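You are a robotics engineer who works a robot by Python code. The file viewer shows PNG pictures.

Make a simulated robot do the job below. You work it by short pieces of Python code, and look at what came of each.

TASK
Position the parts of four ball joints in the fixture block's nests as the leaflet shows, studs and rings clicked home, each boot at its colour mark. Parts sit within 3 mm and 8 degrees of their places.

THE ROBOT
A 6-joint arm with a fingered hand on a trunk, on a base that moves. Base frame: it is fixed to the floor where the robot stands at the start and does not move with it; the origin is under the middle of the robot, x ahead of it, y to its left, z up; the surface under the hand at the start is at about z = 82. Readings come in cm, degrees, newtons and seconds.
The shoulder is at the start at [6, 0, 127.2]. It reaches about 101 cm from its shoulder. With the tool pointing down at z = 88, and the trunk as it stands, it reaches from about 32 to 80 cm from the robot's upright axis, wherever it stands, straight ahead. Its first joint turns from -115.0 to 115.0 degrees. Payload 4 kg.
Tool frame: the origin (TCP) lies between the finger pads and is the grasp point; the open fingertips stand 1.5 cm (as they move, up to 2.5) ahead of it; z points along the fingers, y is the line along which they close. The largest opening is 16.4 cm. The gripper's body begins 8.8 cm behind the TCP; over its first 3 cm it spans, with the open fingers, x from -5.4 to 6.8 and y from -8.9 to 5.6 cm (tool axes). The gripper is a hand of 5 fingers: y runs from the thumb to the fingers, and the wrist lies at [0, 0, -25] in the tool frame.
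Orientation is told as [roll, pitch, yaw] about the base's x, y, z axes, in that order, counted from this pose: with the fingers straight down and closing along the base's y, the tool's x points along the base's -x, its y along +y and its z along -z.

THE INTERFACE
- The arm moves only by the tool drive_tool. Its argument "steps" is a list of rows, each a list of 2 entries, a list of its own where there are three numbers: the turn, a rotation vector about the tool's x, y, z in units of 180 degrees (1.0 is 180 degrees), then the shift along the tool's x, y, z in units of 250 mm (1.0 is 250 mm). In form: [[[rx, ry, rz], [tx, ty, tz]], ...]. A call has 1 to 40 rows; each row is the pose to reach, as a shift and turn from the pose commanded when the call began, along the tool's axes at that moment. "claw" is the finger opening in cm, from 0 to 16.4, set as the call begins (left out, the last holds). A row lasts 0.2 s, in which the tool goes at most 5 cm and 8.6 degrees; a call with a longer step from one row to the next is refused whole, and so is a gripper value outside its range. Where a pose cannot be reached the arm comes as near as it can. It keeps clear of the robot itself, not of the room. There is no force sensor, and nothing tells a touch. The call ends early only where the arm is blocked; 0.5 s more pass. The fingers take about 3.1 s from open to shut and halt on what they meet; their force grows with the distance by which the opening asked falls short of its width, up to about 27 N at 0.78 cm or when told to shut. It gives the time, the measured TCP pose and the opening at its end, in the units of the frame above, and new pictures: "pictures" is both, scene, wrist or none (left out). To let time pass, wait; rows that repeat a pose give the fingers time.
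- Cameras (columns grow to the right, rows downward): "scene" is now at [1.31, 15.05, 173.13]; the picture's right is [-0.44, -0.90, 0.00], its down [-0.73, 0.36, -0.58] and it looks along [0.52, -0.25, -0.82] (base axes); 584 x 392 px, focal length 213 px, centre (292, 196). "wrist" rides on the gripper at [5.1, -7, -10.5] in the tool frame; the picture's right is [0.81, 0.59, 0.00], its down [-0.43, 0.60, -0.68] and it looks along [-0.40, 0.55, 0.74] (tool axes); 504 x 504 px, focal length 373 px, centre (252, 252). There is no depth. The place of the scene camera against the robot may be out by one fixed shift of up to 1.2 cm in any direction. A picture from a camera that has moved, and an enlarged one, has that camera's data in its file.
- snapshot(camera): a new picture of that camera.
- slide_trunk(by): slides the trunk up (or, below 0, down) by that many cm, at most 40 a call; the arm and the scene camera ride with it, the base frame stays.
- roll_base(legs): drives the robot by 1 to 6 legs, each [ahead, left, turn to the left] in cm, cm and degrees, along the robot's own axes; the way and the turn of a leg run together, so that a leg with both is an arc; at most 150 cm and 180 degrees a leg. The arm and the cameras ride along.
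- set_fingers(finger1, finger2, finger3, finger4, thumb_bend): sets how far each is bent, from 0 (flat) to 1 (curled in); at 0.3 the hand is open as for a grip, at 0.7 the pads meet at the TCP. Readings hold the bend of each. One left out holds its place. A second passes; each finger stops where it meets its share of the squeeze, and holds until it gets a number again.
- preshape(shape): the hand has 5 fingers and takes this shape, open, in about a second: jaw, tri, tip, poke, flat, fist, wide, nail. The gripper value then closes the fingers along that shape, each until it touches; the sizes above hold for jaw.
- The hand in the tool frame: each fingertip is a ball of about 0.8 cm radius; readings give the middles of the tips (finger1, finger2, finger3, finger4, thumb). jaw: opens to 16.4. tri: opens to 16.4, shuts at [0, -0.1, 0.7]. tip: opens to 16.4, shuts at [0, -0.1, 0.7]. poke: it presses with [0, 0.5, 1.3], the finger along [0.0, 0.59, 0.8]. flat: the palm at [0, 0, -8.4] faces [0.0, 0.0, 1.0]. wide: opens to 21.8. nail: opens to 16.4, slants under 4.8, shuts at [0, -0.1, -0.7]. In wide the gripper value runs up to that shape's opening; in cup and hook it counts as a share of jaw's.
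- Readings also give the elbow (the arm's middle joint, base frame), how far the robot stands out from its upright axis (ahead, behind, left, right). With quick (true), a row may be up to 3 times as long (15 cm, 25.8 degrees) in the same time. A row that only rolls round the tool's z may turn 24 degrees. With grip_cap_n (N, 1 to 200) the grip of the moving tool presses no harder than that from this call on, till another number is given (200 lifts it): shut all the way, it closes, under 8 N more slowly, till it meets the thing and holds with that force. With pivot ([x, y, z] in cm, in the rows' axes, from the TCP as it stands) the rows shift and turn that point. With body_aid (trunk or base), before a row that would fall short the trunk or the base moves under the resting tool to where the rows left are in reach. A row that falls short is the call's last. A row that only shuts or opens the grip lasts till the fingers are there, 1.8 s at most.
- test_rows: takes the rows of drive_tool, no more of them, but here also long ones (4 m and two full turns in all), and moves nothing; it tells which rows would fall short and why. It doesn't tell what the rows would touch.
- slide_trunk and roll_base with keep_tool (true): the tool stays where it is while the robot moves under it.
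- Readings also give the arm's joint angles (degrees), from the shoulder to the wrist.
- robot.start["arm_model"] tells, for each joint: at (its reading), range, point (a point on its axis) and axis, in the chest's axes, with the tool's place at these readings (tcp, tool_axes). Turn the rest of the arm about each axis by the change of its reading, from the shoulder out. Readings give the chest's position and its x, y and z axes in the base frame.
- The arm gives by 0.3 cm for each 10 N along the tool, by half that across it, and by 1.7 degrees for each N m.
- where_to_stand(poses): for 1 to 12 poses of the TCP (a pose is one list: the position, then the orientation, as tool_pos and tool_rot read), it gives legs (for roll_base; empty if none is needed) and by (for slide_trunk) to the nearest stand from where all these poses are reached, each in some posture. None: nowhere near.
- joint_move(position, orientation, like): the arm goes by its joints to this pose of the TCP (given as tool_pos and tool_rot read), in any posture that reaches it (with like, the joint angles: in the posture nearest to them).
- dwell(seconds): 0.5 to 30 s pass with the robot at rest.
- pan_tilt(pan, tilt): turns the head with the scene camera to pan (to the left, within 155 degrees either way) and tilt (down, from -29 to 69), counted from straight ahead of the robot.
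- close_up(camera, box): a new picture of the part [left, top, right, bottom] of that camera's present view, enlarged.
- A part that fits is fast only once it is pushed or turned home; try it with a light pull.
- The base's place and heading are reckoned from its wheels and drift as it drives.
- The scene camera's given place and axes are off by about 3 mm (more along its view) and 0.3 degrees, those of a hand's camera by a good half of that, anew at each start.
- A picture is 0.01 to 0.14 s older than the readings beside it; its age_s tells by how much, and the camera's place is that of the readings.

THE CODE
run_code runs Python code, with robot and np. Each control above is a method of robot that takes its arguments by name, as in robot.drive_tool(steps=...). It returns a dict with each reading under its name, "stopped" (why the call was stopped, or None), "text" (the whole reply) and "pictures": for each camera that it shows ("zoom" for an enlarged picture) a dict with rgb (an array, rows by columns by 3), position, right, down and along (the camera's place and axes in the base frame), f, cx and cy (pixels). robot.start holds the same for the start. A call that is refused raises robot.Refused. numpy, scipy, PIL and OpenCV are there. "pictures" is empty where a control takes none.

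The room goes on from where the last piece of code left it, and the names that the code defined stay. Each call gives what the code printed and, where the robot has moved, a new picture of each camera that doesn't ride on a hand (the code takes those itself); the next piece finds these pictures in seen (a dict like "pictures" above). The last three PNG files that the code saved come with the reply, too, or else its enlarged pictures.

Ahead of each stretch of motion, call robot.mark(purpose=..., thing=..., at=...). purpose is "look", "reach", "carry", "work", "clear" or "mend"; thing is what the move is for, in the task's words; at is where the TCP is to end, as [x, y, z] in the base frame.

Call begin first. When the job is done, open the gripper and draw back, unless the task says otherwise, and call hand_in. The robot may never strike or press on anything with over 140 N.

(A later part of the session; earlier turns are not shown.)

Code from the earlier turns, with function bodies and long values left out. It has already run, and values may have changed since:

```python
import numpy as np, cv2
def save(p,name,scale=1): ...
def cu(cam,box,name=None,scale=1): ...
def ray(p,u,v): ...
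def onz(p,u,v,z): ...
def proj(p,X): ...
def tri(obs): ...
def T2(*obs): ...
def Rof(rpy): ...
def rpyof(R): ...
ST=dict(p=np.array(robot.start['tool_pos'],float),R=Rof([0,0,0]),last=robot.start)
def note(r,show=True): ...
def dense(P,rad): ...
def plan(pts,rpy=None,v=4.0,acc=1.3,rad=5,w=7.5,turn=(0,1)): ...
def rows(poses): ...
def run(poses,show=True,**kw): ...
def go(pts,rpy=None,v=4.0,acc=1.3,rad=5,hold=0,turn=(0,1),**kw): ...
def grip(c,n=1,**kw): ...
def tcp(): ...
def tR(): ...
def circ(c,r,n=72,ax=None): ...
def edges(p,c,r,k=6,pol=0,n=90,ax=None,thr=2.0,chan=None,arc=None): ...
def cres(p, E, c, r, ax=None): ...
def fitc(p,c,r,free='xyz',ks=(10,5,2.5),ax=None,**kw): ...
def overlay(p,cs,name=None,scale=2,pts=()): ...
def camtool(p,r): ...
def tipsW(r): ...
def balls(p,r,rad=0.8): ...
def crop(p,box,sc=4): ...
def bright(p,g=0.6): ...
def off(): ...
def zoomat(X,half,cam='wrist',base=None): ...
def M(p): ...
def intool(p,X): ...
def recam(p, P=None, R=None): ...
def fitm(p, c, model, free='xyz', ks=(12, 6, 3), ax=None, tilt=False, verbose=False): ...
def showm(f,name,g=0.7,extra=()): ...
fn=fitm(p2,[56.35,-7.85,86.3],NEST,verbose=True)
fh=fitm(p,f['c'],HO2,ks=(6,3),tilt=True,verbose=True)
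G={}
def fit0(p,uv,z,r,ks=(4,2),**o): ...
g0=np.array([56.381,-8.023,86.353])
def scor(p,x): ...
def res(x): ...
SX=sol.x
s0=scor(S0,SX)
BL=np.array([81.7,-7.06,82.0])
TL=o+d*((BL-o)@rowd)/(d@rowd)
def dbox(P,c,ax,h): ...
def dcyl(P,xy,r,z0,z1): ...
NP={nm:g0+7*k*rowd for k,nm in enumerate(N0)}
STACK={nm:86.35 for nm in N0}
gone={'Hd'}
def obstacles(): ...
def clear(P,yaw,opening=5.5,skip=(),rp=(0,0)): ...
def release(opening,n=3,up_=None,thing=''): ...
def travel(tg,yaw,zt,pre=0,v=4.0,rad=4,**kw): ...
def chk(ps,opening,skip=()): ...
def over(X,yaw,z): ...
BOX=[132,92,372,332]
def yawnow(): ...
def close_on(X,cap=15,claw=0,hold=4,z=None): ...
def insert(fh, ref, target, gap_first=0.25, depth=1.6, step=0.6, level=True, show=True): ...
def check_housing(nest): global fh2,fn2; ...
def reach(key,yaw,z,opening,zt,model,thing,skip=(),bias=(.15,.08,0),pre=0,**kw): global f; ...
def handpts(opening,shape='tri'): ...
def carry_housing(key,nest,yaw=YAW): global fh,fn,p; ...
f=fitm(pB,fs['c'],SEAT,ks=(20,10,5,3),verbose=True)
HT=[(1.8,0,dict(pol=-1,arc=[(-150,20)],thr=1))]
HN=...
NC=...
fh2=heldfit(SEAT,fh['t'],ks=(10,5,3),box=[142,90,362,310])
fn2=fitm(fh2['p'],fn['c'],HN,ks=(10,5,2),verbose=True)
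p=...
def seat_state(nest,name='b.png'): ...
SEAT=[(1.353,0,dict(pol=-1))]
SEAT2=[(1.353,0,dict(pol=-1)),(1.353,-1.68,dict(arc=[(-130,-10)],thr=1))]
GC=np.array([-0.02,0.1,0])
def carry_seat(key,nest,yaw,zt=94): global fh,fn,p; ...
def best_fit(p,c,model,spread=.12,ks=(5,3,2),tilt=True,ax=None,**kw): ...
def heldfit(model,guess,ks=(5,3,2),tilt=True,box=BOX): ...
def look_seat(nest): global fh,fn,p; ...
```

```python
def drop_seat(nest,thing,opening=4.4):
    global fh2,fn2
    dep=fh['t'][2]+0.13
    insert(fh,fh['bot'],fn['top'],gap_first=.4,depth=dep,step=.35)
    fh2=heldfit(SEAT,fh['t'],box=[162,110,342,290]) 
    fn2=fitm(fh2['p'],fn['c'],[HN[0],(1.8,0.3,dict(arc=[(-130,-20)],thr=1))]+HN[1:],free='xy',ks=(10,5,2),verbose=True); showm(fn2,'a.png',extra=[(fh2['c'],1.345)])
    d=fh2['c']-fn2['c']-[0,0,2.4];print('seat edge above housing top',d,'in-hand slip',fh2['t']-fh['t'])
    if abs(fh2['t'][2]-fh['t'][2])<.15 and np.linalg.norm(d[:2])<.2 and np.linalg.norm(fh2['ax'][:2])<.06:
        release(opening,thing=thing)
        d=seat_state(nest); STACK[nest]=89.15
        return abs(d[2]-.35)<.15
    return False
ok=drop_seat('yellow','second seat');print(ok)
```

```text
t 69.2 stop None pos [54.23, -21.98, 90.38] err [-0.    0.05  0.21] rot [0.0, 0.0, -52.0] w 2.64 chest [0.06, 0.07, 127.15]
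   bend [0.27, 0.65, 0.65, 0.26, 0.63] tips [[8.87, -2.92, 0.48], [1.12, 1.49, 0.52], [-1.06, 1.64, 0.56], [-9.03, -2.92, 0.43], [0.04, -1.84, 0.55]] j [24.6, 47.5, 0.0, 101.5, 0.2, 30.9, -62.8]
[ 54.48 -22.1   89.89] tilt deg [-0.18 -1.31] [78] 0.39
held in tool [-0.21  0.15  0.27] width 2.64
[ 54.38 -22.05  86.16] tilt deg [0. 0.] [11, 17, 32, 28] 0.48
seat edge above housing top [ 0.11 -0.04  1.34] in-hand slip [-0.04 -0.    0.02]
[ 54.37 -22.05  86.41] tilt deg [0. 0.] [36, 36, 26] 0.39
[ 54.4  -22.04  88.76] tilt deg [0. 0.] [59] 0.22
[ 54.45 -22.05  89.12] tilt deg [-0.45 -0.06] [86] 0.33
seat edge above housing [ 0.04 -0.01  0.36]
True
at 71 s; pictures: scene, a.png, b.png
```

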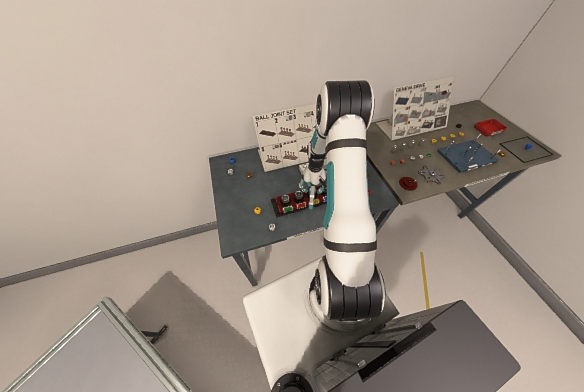

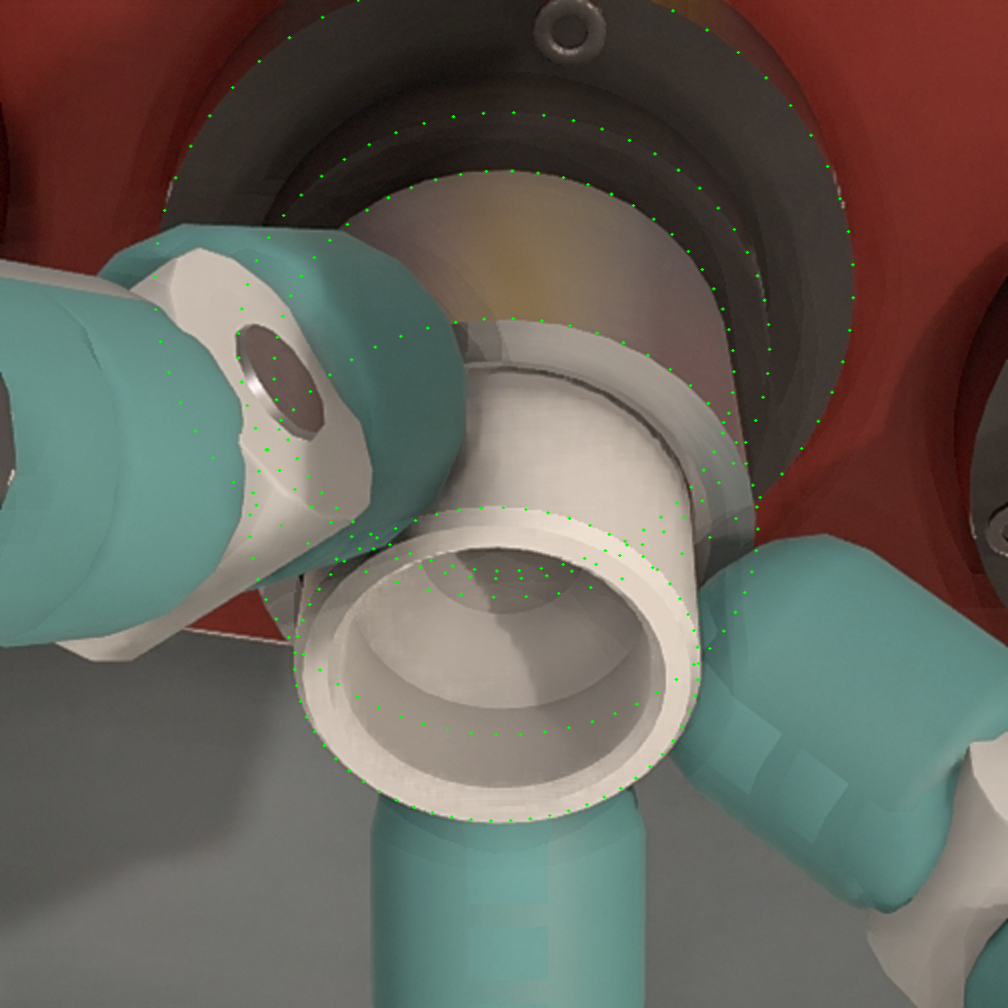

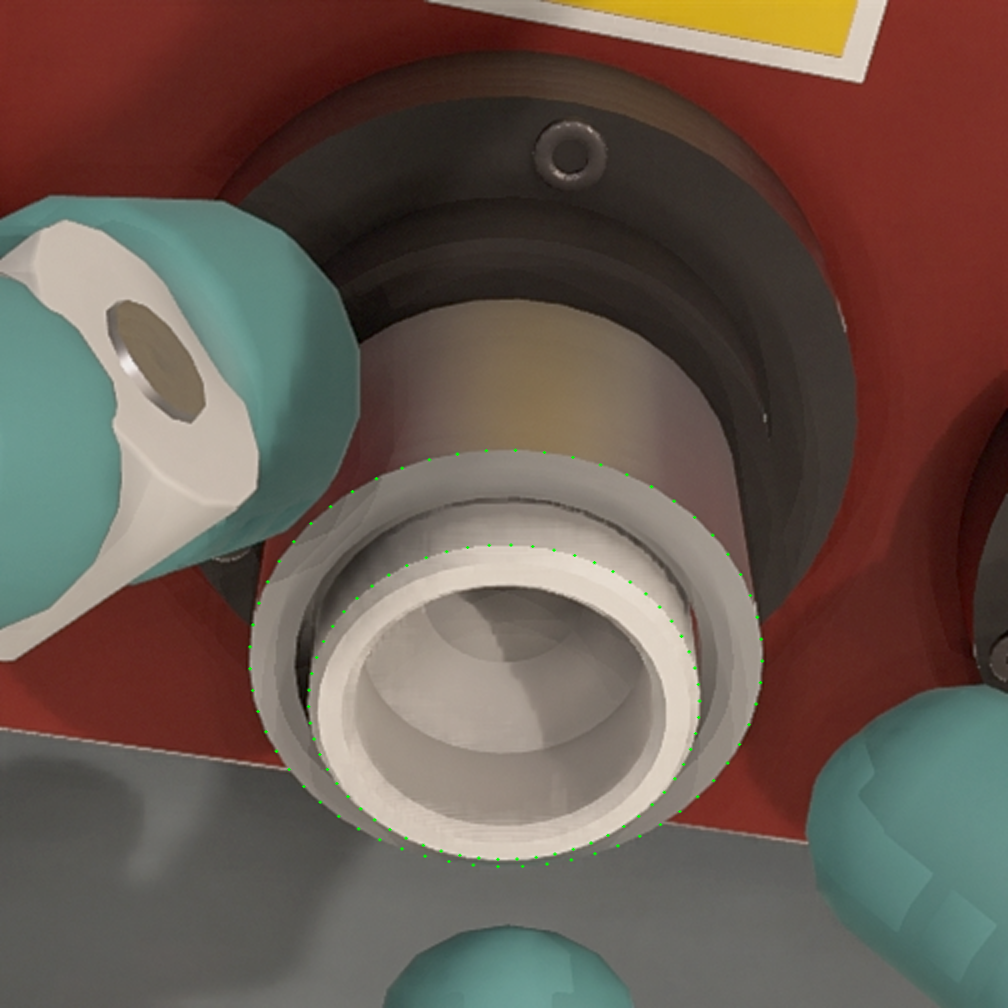

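```python
GC=np.array([-0.05,0.12,0])
reach('Sd',-70,84.0,4.4,94,SEAT,'third seat',skip=['nest yellow'],bias=(.1,.1,0))
assert sum(f['n'])>60 and np.linalg.norm(intool(f['p'],f['c'])[:2])<.6
carry_seat('Sd','green',-50)
```

```text
clearance (1.94, 'nest red row 0/13') | every row is in reach
t 74.5 stop None pos [47.45, 2.95, 84.12] err [-0.03 -0.06  0.12] rot [-0.1, -0.2, -70.0] w 4.41 chest [0.21, 0.16, 127.22]
   bend [0.0, 0.59, 0.59, 0.0, 0.59] tips [[11.29, -3.73, -1.04], [1.86, 2.37, 0.76], [-1.84, 2.43, 0.75], [-11.08, -3.5, -1.09], [0.09, -2.99, 0.61]] j [-4.1, 48.1, 0.0, 119.6, -0.9, 12.3, -15.1]
[47.66  3.   83.56] tilt deg [0. 0.] [87] 0.36
in tool [-0.07  0.17  0.44]
[0.25, 0.65, 0.65, 0.26, 0.64] [[9.17, -3.02, 0.45], [1.16, 1.64, 0.58], [-1.16, 1.46, 0.73], [-9.02, -2.87, 0.36], [0.04, -1.93, 0.58]]
[47.63  3.02 83.68] tilt deg [-0.14 -0.88] [80, 24] 0.43
held in tool [-0.02  0.1   0.25] width 2.28
clearance (1.5, 'nest green row 9/10') | every row is in reach
t 79.1 stop None pos [56.1, -7.99, 92.07] err [-0.21  0.01  0.18] rot [0.0, 0.2, -49.9] w 2.27 chest [0.1, 0.05, 127.13]
   bend [0.27, 0.65, 0.65, 0.27, 0.64] tips [[8.9, -2.98, 0.49], [1.16, 1.64, 0.58], [-1.16, 1.46, 0.73], [-8.85, -2.91, 0.5], [0.04, -1.93, 0.58]] j [9.3, 43.2, 0.0, 106.9, 0.3, 30.0, -49.7]
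[56.4  -7.95 91.62] tilt deg [ 0.26 -1.02] [67, 24] 0.4
held in tool [-0.03  0.11  0.27] width 2.27
[56.68 -8.07 86.2 ] tilt deg [0. 0.] [3, 43, 23] 0.36
[56.66 -8.02 88.6 ] tilt deg [0. 0.] [31] 0.25
housing top - bottom [ 0.26 -0.1  -1.28]
at 79 s; pictures: scene, b.png, a.png
```

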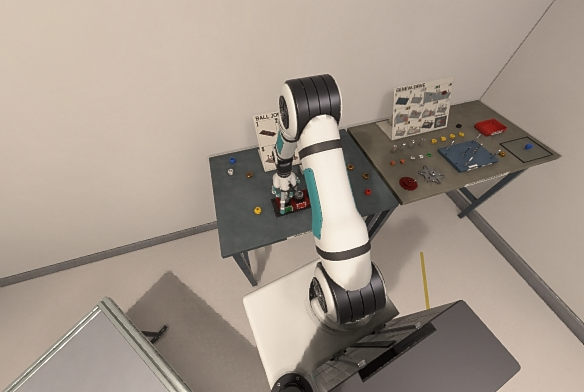

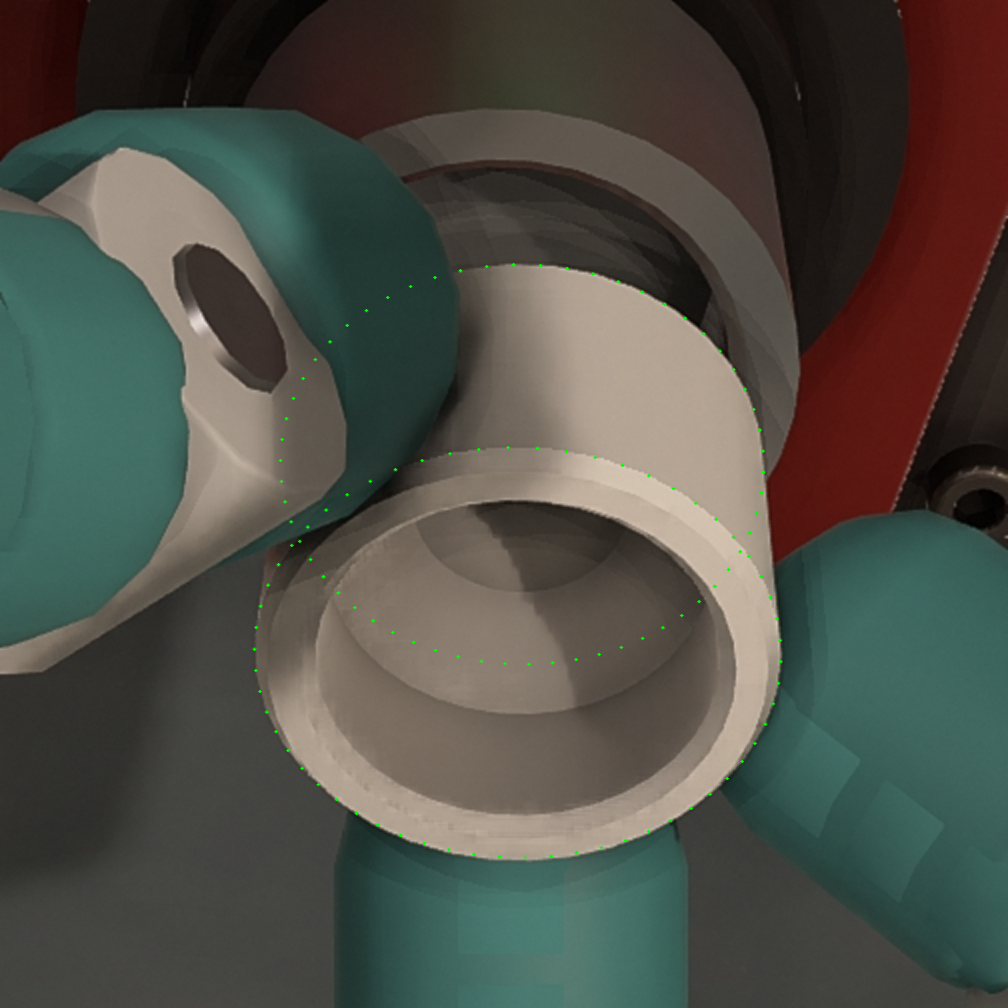

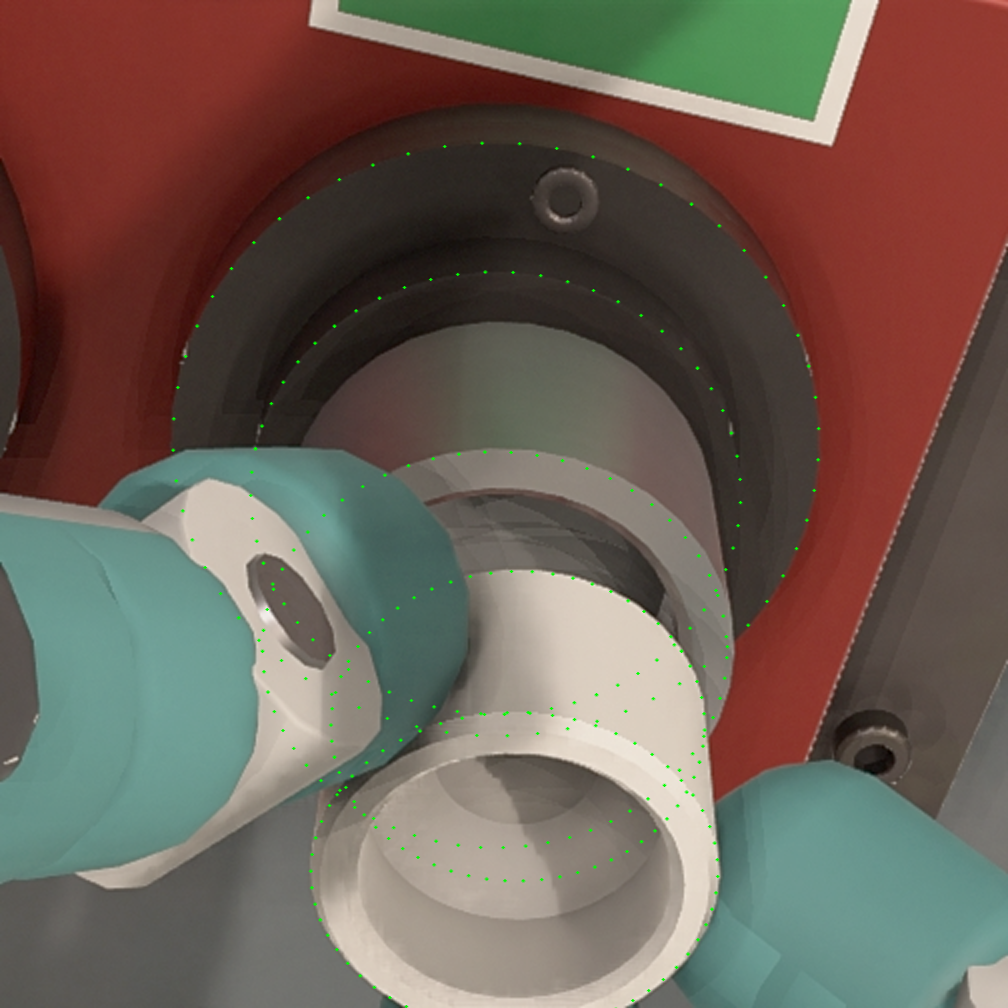

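```python
fn['top']=fn['top']-np.array([0.05,0,0])
ok=drop_seat('green','third seat');print(ok)
```

```text
t 80.2 stop None pos [56.33, -8.09, 90.5] err [-0.18 -0.02  0.29] rot [-0.4, -0.8, -49.9] w 2.28 chest [0.07, 0.05, 127.14]
   bend [0.27, 0.65, 0.65, 0.27, 0.64] tips [[8.9, -2.98, 0.49], [1.14, 1.49, 0.52], [-1.07, 1.54, 0.64], [-8.85, -2.91, 0.5], [0.04, -1.93, 0.58]] j [8.8, 45.4, 0.0, 106.0, -1.8, 28.3, -47.3]
[56.62 -8.04 89.92] tilt deg [-0.47 -0.34] [76] 0.39
held in tool [-0.05  0.11  0.29] width 2.28
[56.49 -8.07 86.2 ] tilt deg [0. 0.] [23, 28, 9, 13] 0.38
seat edge above housing top [0.13 0.03 1.32] in-hand slip [-0.02  0.    0.02]
[56.61 -8.05 86.12] tilt deg [0. 0.] [26, 34, 22] 0.5
[56.53 -8.03 88.66] tilt deg [0. 0.] [60] 0.25
[56.53 -8.04 89.02] tilt deg [-0.33 -0.05] [85] 0.36
seat edge above housing [ 0.   -0.    0.36]
True
at 82 s; pictures: scene, a.png, b.png
```

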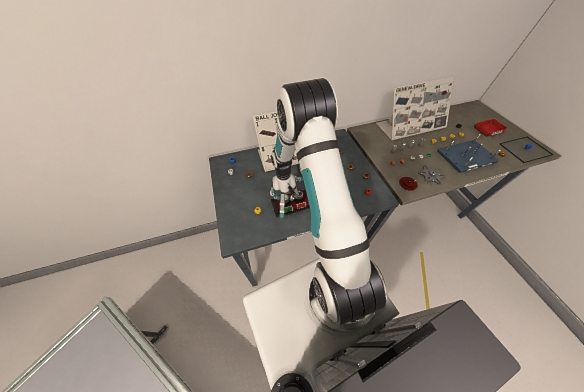

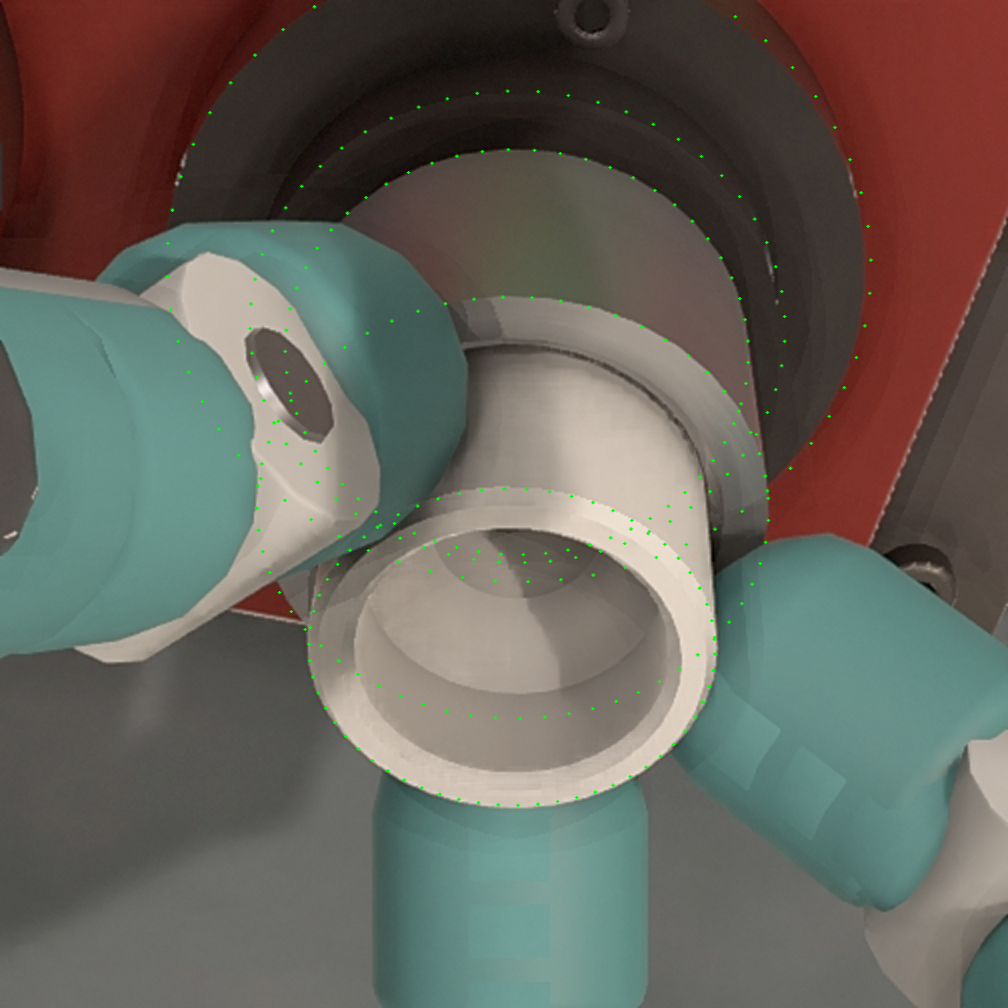

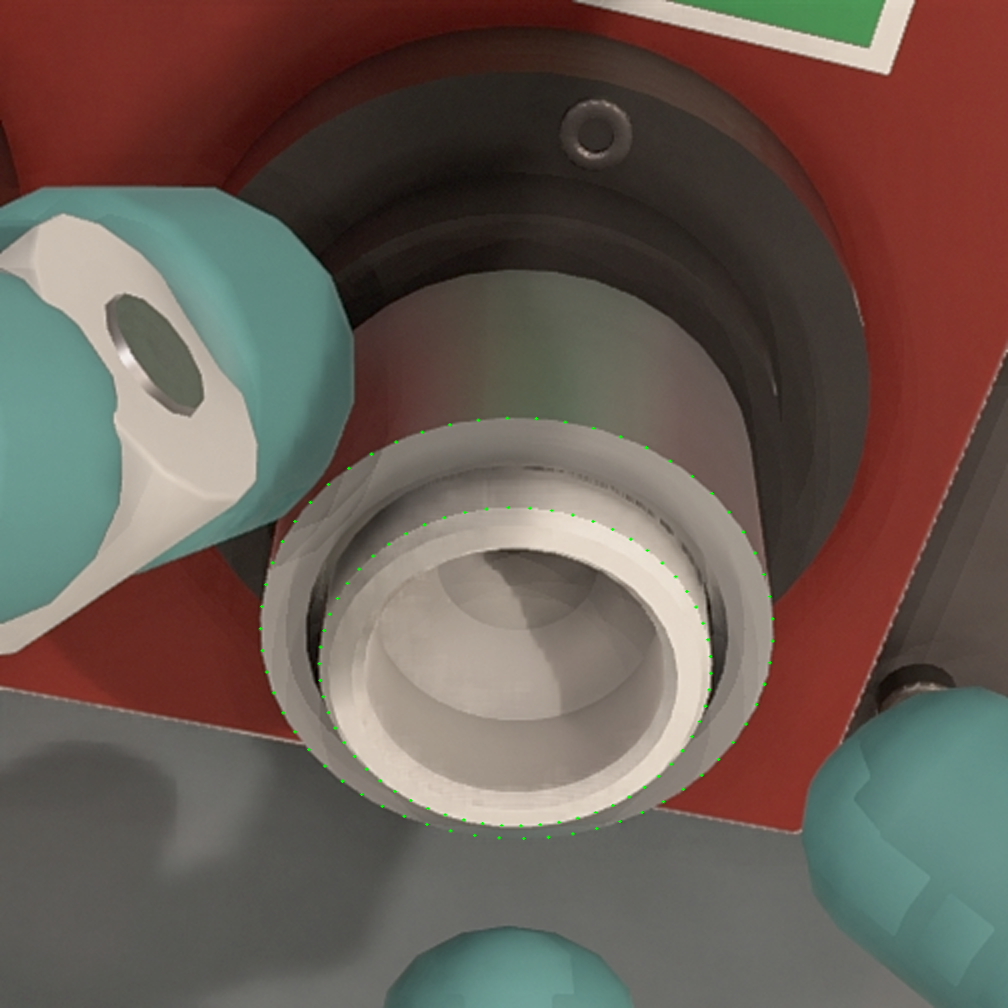

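```python
sN=scor(robot.snapshot(camera='scene')['pictures']['scene'],SX)
pL=scor(cu('scene',[205,220,315,300],'a.png',2),SX)
pR=scor(cu('scene',[330,190,440,270],'b.png',2),SX)
print('left foot',onz(s0,254,285.5,0), 'top',onz(s0,232,256,78))
def ik_margin(sh,P):
    r=np.linalg.norm(np.array(P[:2])-sh[:2]); h=P[2]+25-sh[2]; d=np.hypot(r,h)
    c=(d*d-35.5**2-40.6**2)/(2*35.5*40.6)
    if abs(c)>1: return None
    e=np.degrees(np.arccos(c)); j4=e+11.8
    a=np.degrees(np.arctan2(r,h))-np.degrees(np.arctan2(40.6*np.sin(np.radians(e)),35.5+40.6*np.cos(np.radians(e))))
    j2=a-6.2; return round(r,1),round(j2),round(j4),round(180-j2-j4)
T={'Sc':[89.4,10.3,84],'Ra':[83.4,1.6,83],'Rb':[77.4,-53.9,83],'Bblue':[98,6.8,83.3],'Bred':[44.3,-50,83.3],'Byel':[59.3,5.8,83.3],'ByelUp':[59.3,5.8,97],'green':[56.4,-8,90],'greenUp':[56.4,-8,98],'redUp':[55.4,-15,98],'yelUp':[54.4,-22,98]}
for sh in ([28,-3,127.2],[28,-3,133],[29,-3,135],[30,-3,137]):
    print(sh,{k:ik_margin(np.array(sh),v) for k,v in T.items()})
P=[[*v,0,0,-50] for v in T.values()]
print(robot.where_to_stand(poses=P)['text'])
```

```text
left foot [49.7  24.04  0.  ] top [44.6  24.53 78.  ]
[28, -3, 127.2] {'Sc': (np.float64(62.8), 67, 73, 40), 'Ra': (np.float64(55.6), 60, 91, 29), 'Rb': (np.float64(70.9), 83, 42, 55), 'Bblue': (np.float64(70.7), 82, 44, 55), 'Bred': (np.float64(49.7), 55, 103, 22), 'Byel': (np.float64(32.5), 47, 133, 0), 'ByelUp': (np.float64(32.5), 20, 141, 19), 'green': (np.float64(28.8), 32, 144, 4), 'greenUp': (np.float64(28.8), 15, 147, 18), 'redUp': (np.float64(29.9), 16, 146, 18), 'yelUp': (np.float64(32.5), 18, 141, 20)}
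[28, -3, 133] {'Sc': (np.float64(62.8), 75, 68, 38), 'Ra': (np.float64(55.6), 68, 86, 26), 'Rb': (np.float64(70.9), 94, 29, 57), 'Bblue': (np.float64(70.7), 92, 32, 56), 'Bred': (np.float64(49.7), 63, 98, 18), 'Byel': (np.float64(32.5), 57, 127, -5), 'ByelUp': (np.float64(32.5), 31, 139, 10), 'green': (np.float64(28.8), 44, 139, -4), 'greenUp': (np.float64(28.8), 27, 145, 7), 'redUp': (np.float64(29.9), 28, 143, 9), 'yelUp': (np.float64(32.5), 29, 139, 11)}
[29, -3, 135] {'Sc': (np.float64(61.8), 76, 68, 35), 'Ra': (np.float64(54.6), 70, 86, 24), 'Rb': (np.float64(70.2), 96, 29, 55), 'Bblue': (np.float64(69.7), 93, 34, 53), 'Bred': (np.float64(49.4), 66, 97, 17), 'Byel': (np.float64(31.6), 61, 126, -7), 'ByelUp': (np.float64(31.6), 35, 139, 6), 'green': (np.float64(27.9), 48, 139, -7), 'greenUp': (np.float64(27.9), 31, 145, 3), 'redUp': (np.float64(29.0), 32, 144, 5), 'yelUp': (np.float64(31.7), 33, 139, 8)}
[30, -3, 137] {'Sc': (np.float64(60.9), 78, 69, 33), 'Ra': (np.float64(53.6), 72, 86, 22), 'Rb': (np.float64(69.6), 98, 28, 54), 'Bblue': (np.float64(68.7), 94, 36, 51), 'Bred': (np.float64(49.1), 69, 95, 16), 'Byel': (np.float64(30.6), 64, 125, -10), 'ByelUp': (np.float64(30.6), 39, 139, 2), 'green': (np.float64(26.9), 52, 138, -10), 'greenUp': (np.float64(26.9), 36, 145, -1), 'redUp': (np.float64(28.1), 36, 144, 1), 'yelUp': (np.float64(30.9), 37, 139, 4)}
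legs: [[22.5, 0.0, 0.0], [0.0, 0.0, -15.0]]
by: -20.0
at 82 s; pictures: scene, a.png, b.png
```

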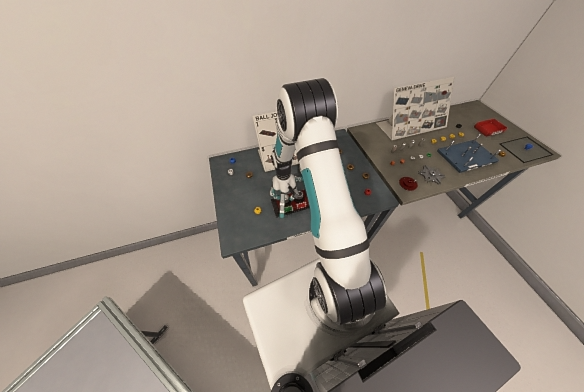

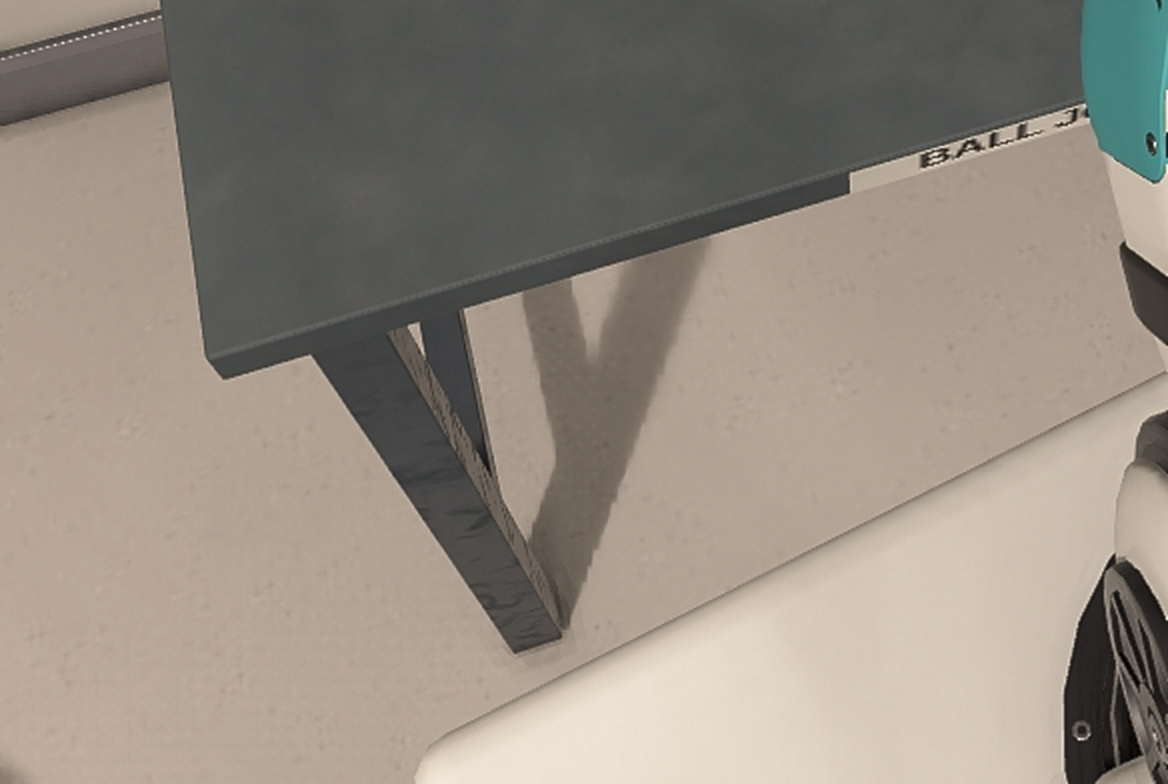

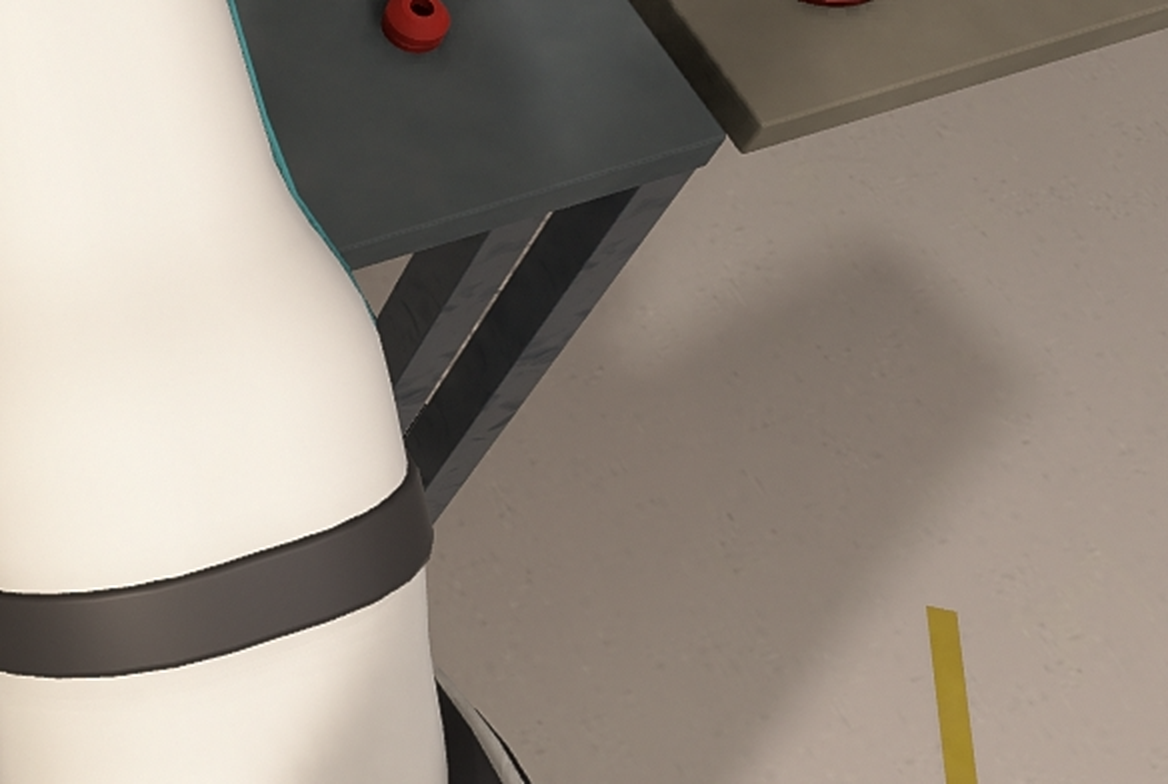

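```python
robot.mark(purpose='reach',thing='fourth seat',at=[89.4,10.3,84.0])
a=ST['p']
ps=plan([[a[0],a[1],97],[69.9,12.3,102]],[0,0,-50],rad=4,acc=1.0)
c,t=chk(ps,4.4,skip=['nest green']); assert c>.5 and 'every' in t
r0=run(ps)
b0=np.array(r0['robot x, y, heading'])
r=robot.roll_base(legs=[[19.5,-2,0]]); print(r['text'])
b1=np.array(r['robot x, y, heading']);print(b0,b1)
```

```text
clearance (2.69, 'nest red row 0/11') | every row is in reach
t 84.5 stop None pos [69.66, 12.46, 102.12] err [-0.24  0.16  0.12] rot [-0.2, -0.2, -50.0] w 4.42 chest [0.32, 0.19, 127.13]
   bend [0.0, 0.59, 0.59, 0.0, 0.59] tips [[11.18, -3.56, -1.15], [1.81, 2.38, 0.61], [-1.7, 2.42, 0.51], [-11.05, -3.56, -0.9], [-0.03, -2.98, 0.63]] j [-11.1, 49.4, 0.0, 75.5, -0.3, 55.0, -28.8]
t: 86.5
tool_pos: [89.11, 10.6, 102.28]
tool_rot: [-0.1, -0.3, -49.9]
width: 4.42
shape: tri
bend: [0.0, 0.59, 0.59, 0.0, 0.59]
fingertips: [[11.18, -3.56, -1.15], [1.81, 2.38, 0.61], [-1.7, 2.42, 0.51], [-11.05, -3.56, -0.9], [-0.03, -2.98, 0.63]]
joint angles: [-11.1, 49.1, 0.0, 75.8, -0.3, 54.9, -28.8]
elbow: [54.29, 3.56, 147.24]
trunk travel left (down, up): [-80.0, 19.0]
robot x, y, heading: [19.55, -1.58, -0.3]
stands out: [76.7, 33.0, 30.8, 30.8]
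chest position: [19.7, -1.65, 127.13]
chest axes: [[1.0, 0.0, -0.0013], [0.0, 1.0, -0.0014], [0.0013, 0.0014, 1.0]]
head pan, tilt: [-26.1, 54.6]
[-0.03 -0.04 -0.  ] [19.55 -1.58 -0.3 ]
at 87 s; pictures: scene
```

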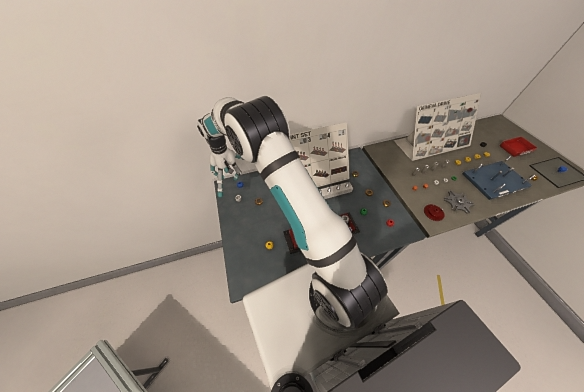

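```python
ST['last']=r
r=robot.slide_trunk(by=-11); print(r['text']); ST['last']=r
ST['p']=np.array(r['tool_pos'])+[0.25,-0.1,-0.12]; ST['R']=Rof([0,0,-50])
Wx=recam(robot.snapshot(camera='wrist')['pictures']['wrist']);save(Wx,'a.png',2)
pA=recam(zoomat(G['Sc'],60,base=Wx))
f=fitm(pA,G['Sc'],SEAT,ks=(60,30,15,6,3),verbose=True);showm(f,'b.png',g=1)
print(G['Sc'])
```

```text
t: 88.4
tool_pos: [89.24, 10.55, 91.26]
tool_rot: [-0.1, -0.2, -49.9]
width: 4.42
shape: tri
bend: [0.0, 0.59, 0.59, 0.0, 0.59]
fingertips: [[11.18, -3.56, -1.15], [1.81, 2.38, 0.61], [-1.7, 2.42, 0.51], [-11.05, -3.56, -0.9], [-0.03, -2.98, 0.63]]
joint angles: [-11.0, 49.3, 0.0, 75.5, -0.3, 55.1, -28.9]
elbow: [54.17, 4.14, 136.4]
trunk travel left (down, up): [-69.0, 30.0]
robot x, y, heading: [19.56, -1.59, -0.3]
stands out: [76.9, 33.0, 30.8, 30.8]
chest position: [19.63, -1.78, 116.25]
chest axes: [[1.0, 0.0, -0.0021], [0.0, 1.0, -0.0013], [0.0021, 0.0013, 1.0]]
head pan, tilt: [-26.1, 54.6]
[88.11 10.18 86.97] tilt deg [0. 0.] [16] 0.59
[89.34 10.29 83.65]
at 88 s; pictures: scene, a.png, b.png
```

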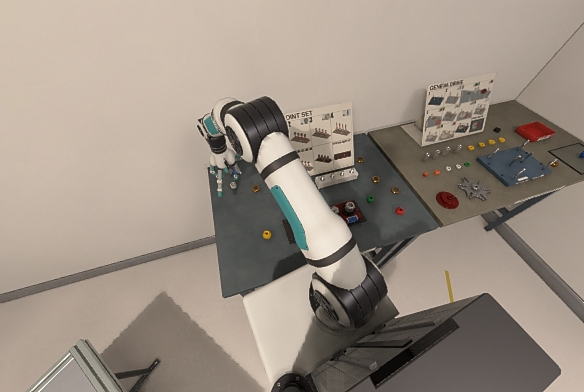

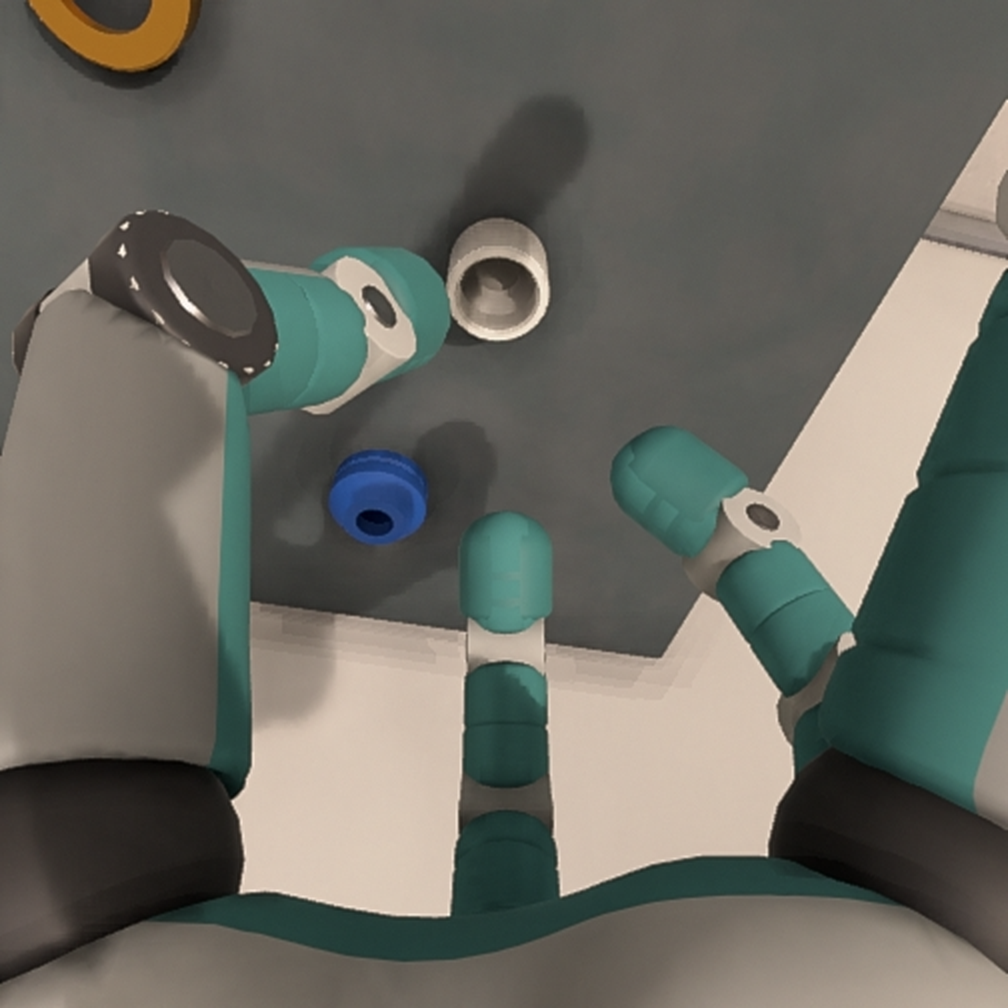

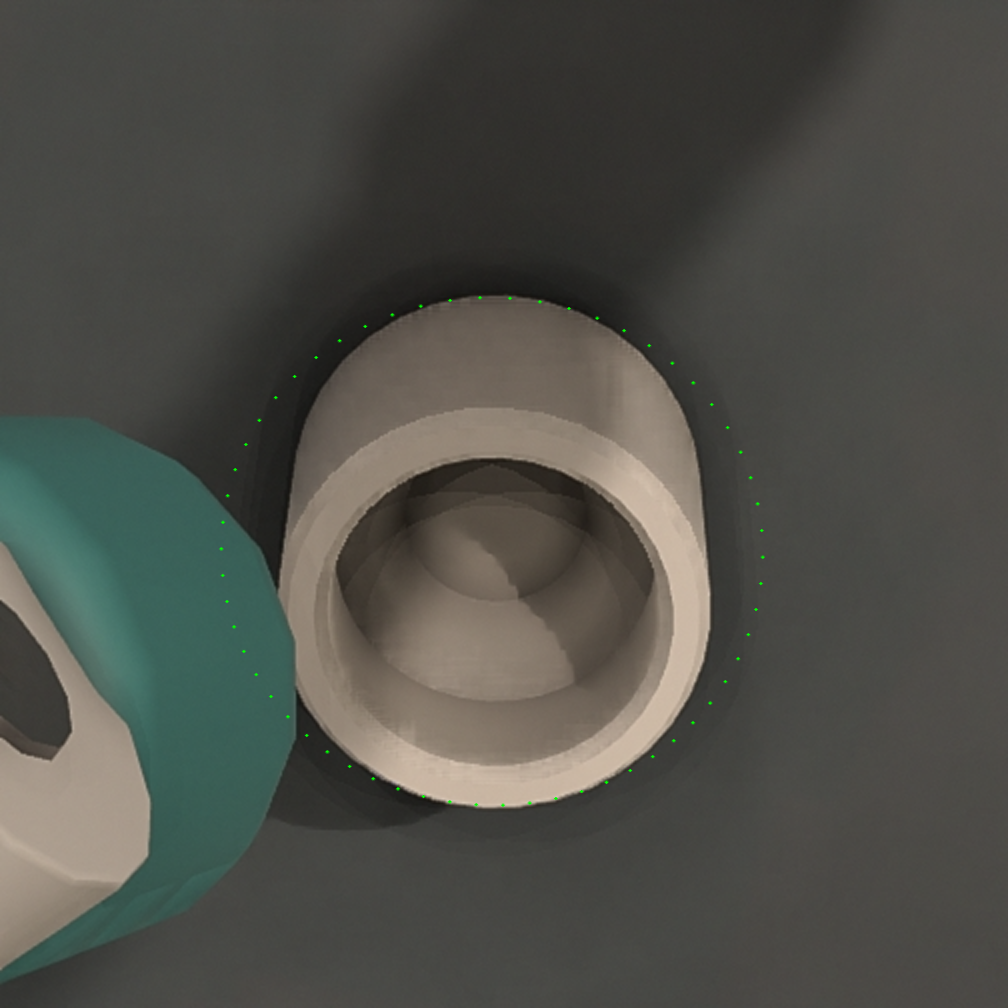

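```python
f=best_fit(pA,onz(pA,495/2,607/2,83.6),SEAT,tilt=False);print(f['c']-G['Sc'])
BOOTPIC=recam(cu('wrist',[154,212,224,282],'a.png',2))
S2a=scor(cu('scene',[315,160,415,227],'b.png',2),SX)
S2b=scor(cu('scene',[215,175,315,242],'c.png',2),SX)
for k in ('Rb','Rc','Rd','Bgreen','Bred','T0','T1','T2','T3'): print(k,proj(S2a,G[k])[0]*2)
for k in ('Ra','Byellow','Sc'): print(k,proj(S2b,G[k])[0]*2)
print(proj(BOOTPIC,G['Bblue'])*2)
```

```text
[90.16 10.3  83.5 ] tilt deg [0. 0.] [81] 0.33
[ 0.82  0.01 -0.15]
Rb [533.79  -6.9 ]
Rc [712.12 221.28]
Rd [941.34 349.73]
Bgreen [658.91 444.03]
Bred [1004.89  582.19]
T0 [ 92.99 190.63]
T1 [210.77 161.27]
T2 [325.09 132.07]
T3 [439.03 103.99]
Ra [477.5  158.65]
Byellow [608.14 687.42]
Sc [218.23 114.42]
[[497.37 633.38]]
at 88 s; pictures: a.png, b.png, c.png
```

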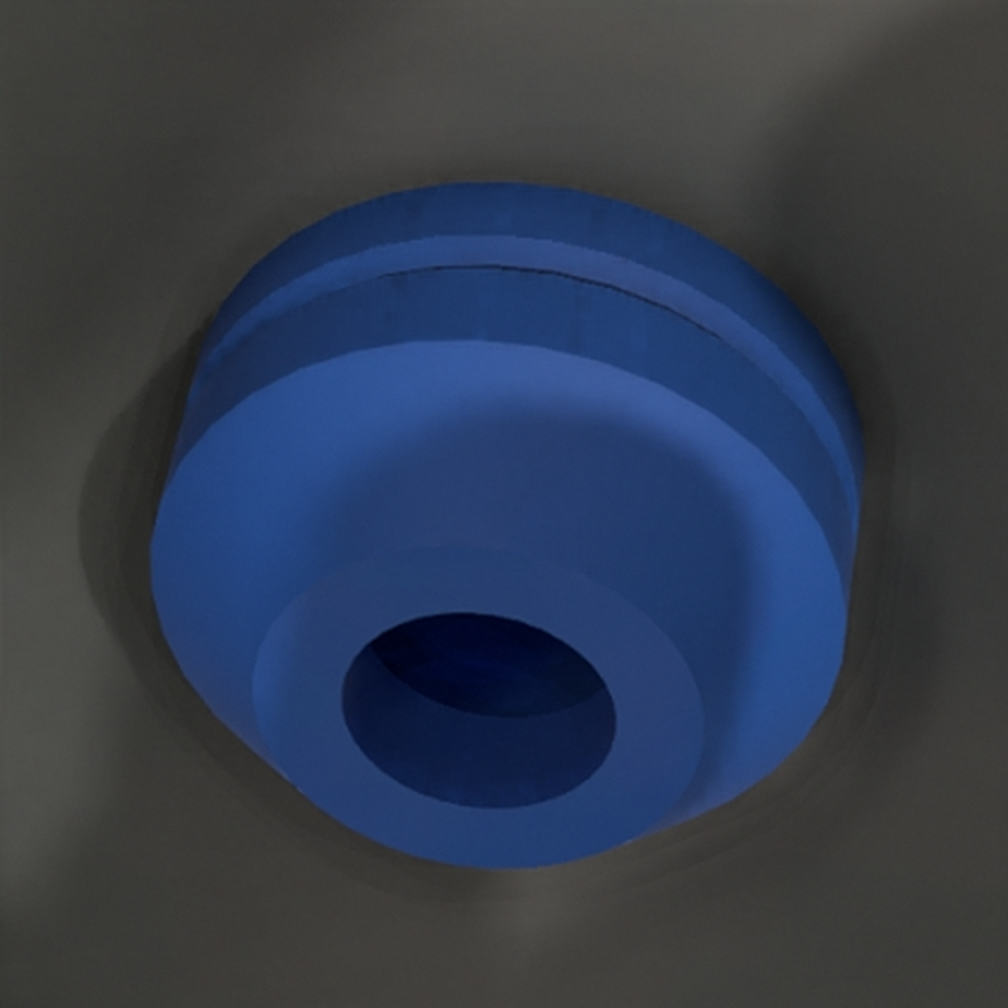

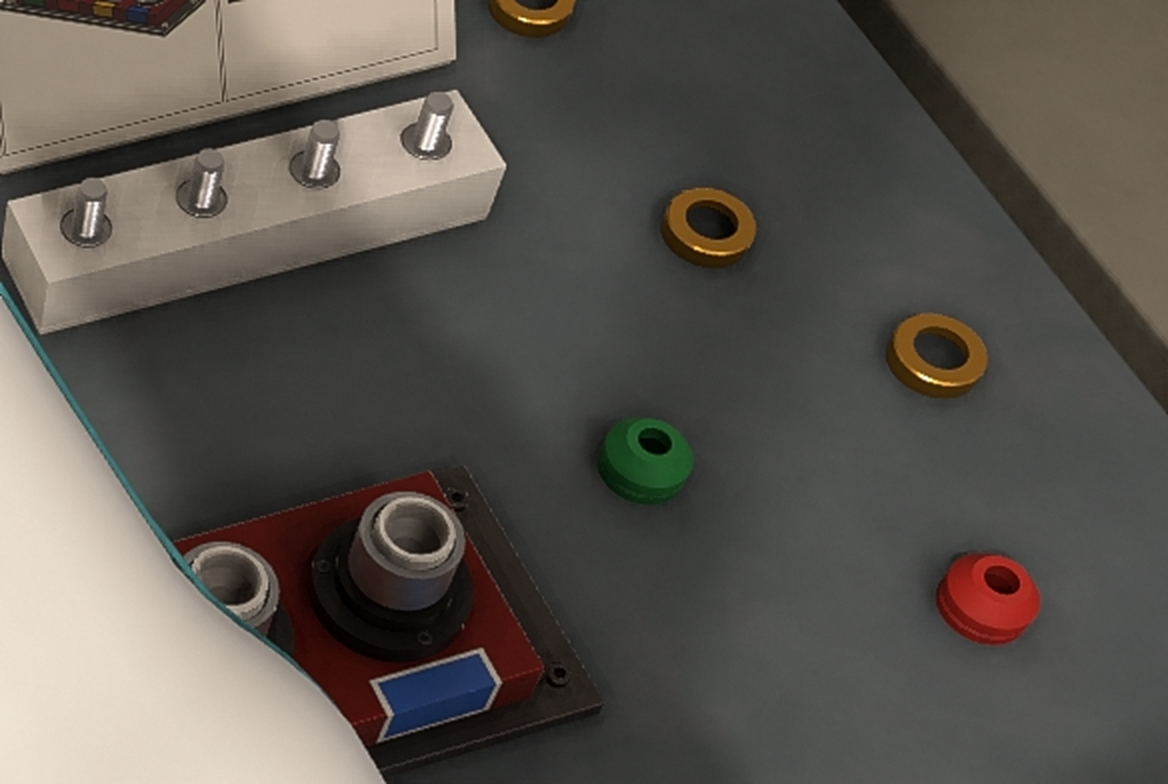

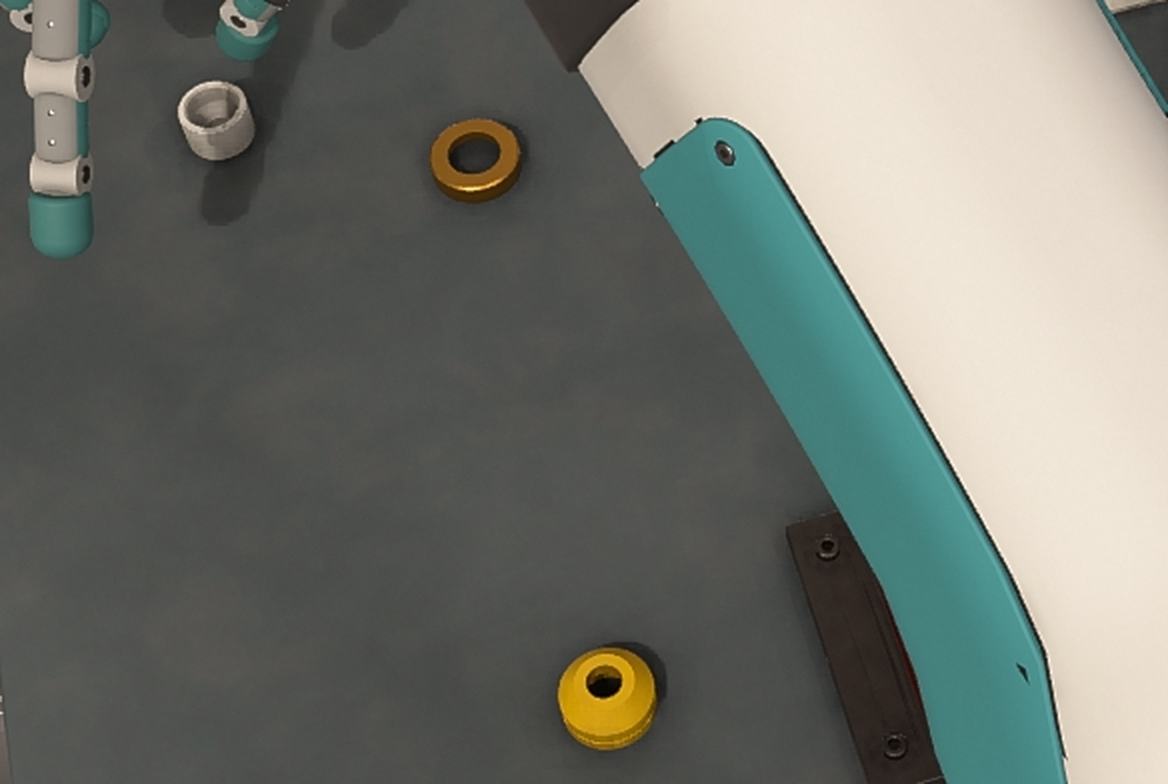

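```python
SH=np.array([.35,.05,0])
for k in G: G[k]=G[k]+SH
for k in NP: NP[k]=NP[k]+SH; NC[k]=NC[k]+SH+[.1,-.05,-.05]
g0=g0+SH;BL=BL+SH;TL=TL+SH
G['Sc']=f['c'].copy()
ps=plan([over(f['c'],-50,f['c'][2]+.4)],v=2.5,acc=.9)
c,t=chk(ps,4.4,skip=['Sc']); assert c>.5 and 'every' in t
run(ps)
p=recam(cu('wrist',[172,120,332,280])); f=best_fit(p,G['Sc'],SEAT,tilt=False); print(intool(p,f['c']))
assert sum(f['n'])>60 and np.linalg.norm(intool(f['p'],f['c'])[:2])<.6
def carry_seat(key,nest,yaw,zt=94):
    global fh,fn,p
    close_on(f['c'],cap=8,claw=1.6,z=f['c'][2]+0.37); gone.add(key); print(ST['last']['bend'],ST['last']['fingertips'])
    fh=heldfit(SEAT2,[*GC[:2],.3],box=[172,120,332,280]); showm(fh,'b.png',g=1)
    assert np.linalg.norm(fh['t'][:2])<.45 and np.linalg.norm(fh['ax'][:2])<.07
    tg=NC[nest]+[0,0,2.4+1.74+1.2]-Rof([0,0,yaw])@fh['t']
    robot.mark(purpose='carry',thing=f'seat into the housing at the {nest} mark',at=list(map(float,tg-[0,0,1.7])))
    ps=travel(tg,yaw,zt,rad=2.5)
    c,t=chk(ps,2.7); assert c>0.3 and 'every' in t
    run(ps)
    look_seat(nest)
carry_seat('Sc','red',-50)
```

```text
clearance (2.93, 'Bblue row 4/5') | every row is in reach
t 89.8 stop None pos [89.76, 10.08, 83.92] err [-0.27 -0.18  0.02] rot [-0.2, -0.2, -49.9] w 4.42 chest [19.65, -1.78, 116.25]
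   bend [0.0, 0.59, 0.59, 0.0, 0.59] tips [[11.18, -3.56, -1.15], [1.81, 2.38, 0.61], [-1.7, 2.42, 0.51], [-11.05, -3.56, -0.9], [-0.03, -2.98, 0.63]] j [-10.7, 57.1, 0.0, 73.0, -0.3, 49.8, -29.2]
[90.15 10.43 83.62] tilt deg [0. 0.] [81] 0.37
[0.05 0.2  0.28]
[0.14, 0.64, 0.64, 0.16, 0.65] [[10.45, -3.43, -0.38], [1.09, 1.58, 0.57], [-1.13, 1.59, 0.69], [-10.17, -3.29, -0.11], [-0.03, -1.78, 0.64]]
[90.21 10.48 83.69] tilt deg [ 0.57 -0.63] [67, 24] 0.4
held in tool [-0.04  0.19  0.3 ] width 2.24
clearance (1.51, 'nest red row 16/17') | every row is in reach
t 95.1 stop None pos [55.5, -15.12, 91.78] err [-0.19 -0.15 -0.11] rot [-0.1, -0.2, -49.9] w 2.24 chest [19.58, -1.75, 116.32]
   bend [0.27, 0.64, 0.65, 0.25, 0.65] tips [[8.97, -2.93, 0.49], [1.09, 1.58, 0.57], [-1.08, 1.59, 0.6], [-9.11, -2.98, 0.49], [-0.03, -1.78, 0.64]] j [23.7, 9.7, 0.0, 141.5, -0.2, 28.6, -63.6]
[ 55.89 -14.89  91.58] tilt deg [ 0.14 -0.21] [63, 23] 0.44
held in tool [-0.06  0.21  0.32] width 2.24
[ 55.64 -14.91  86.51] tilt deg [0. 0.] [4, 44, 26] 0.37
[ 55.61 -14.89  88.91] tilt deg [0. 0.] [34] 0.26
housing top - bottom [-0.27 -0.01 -0.93]
at 95 s; pictures: scene, b.png, a.png
```

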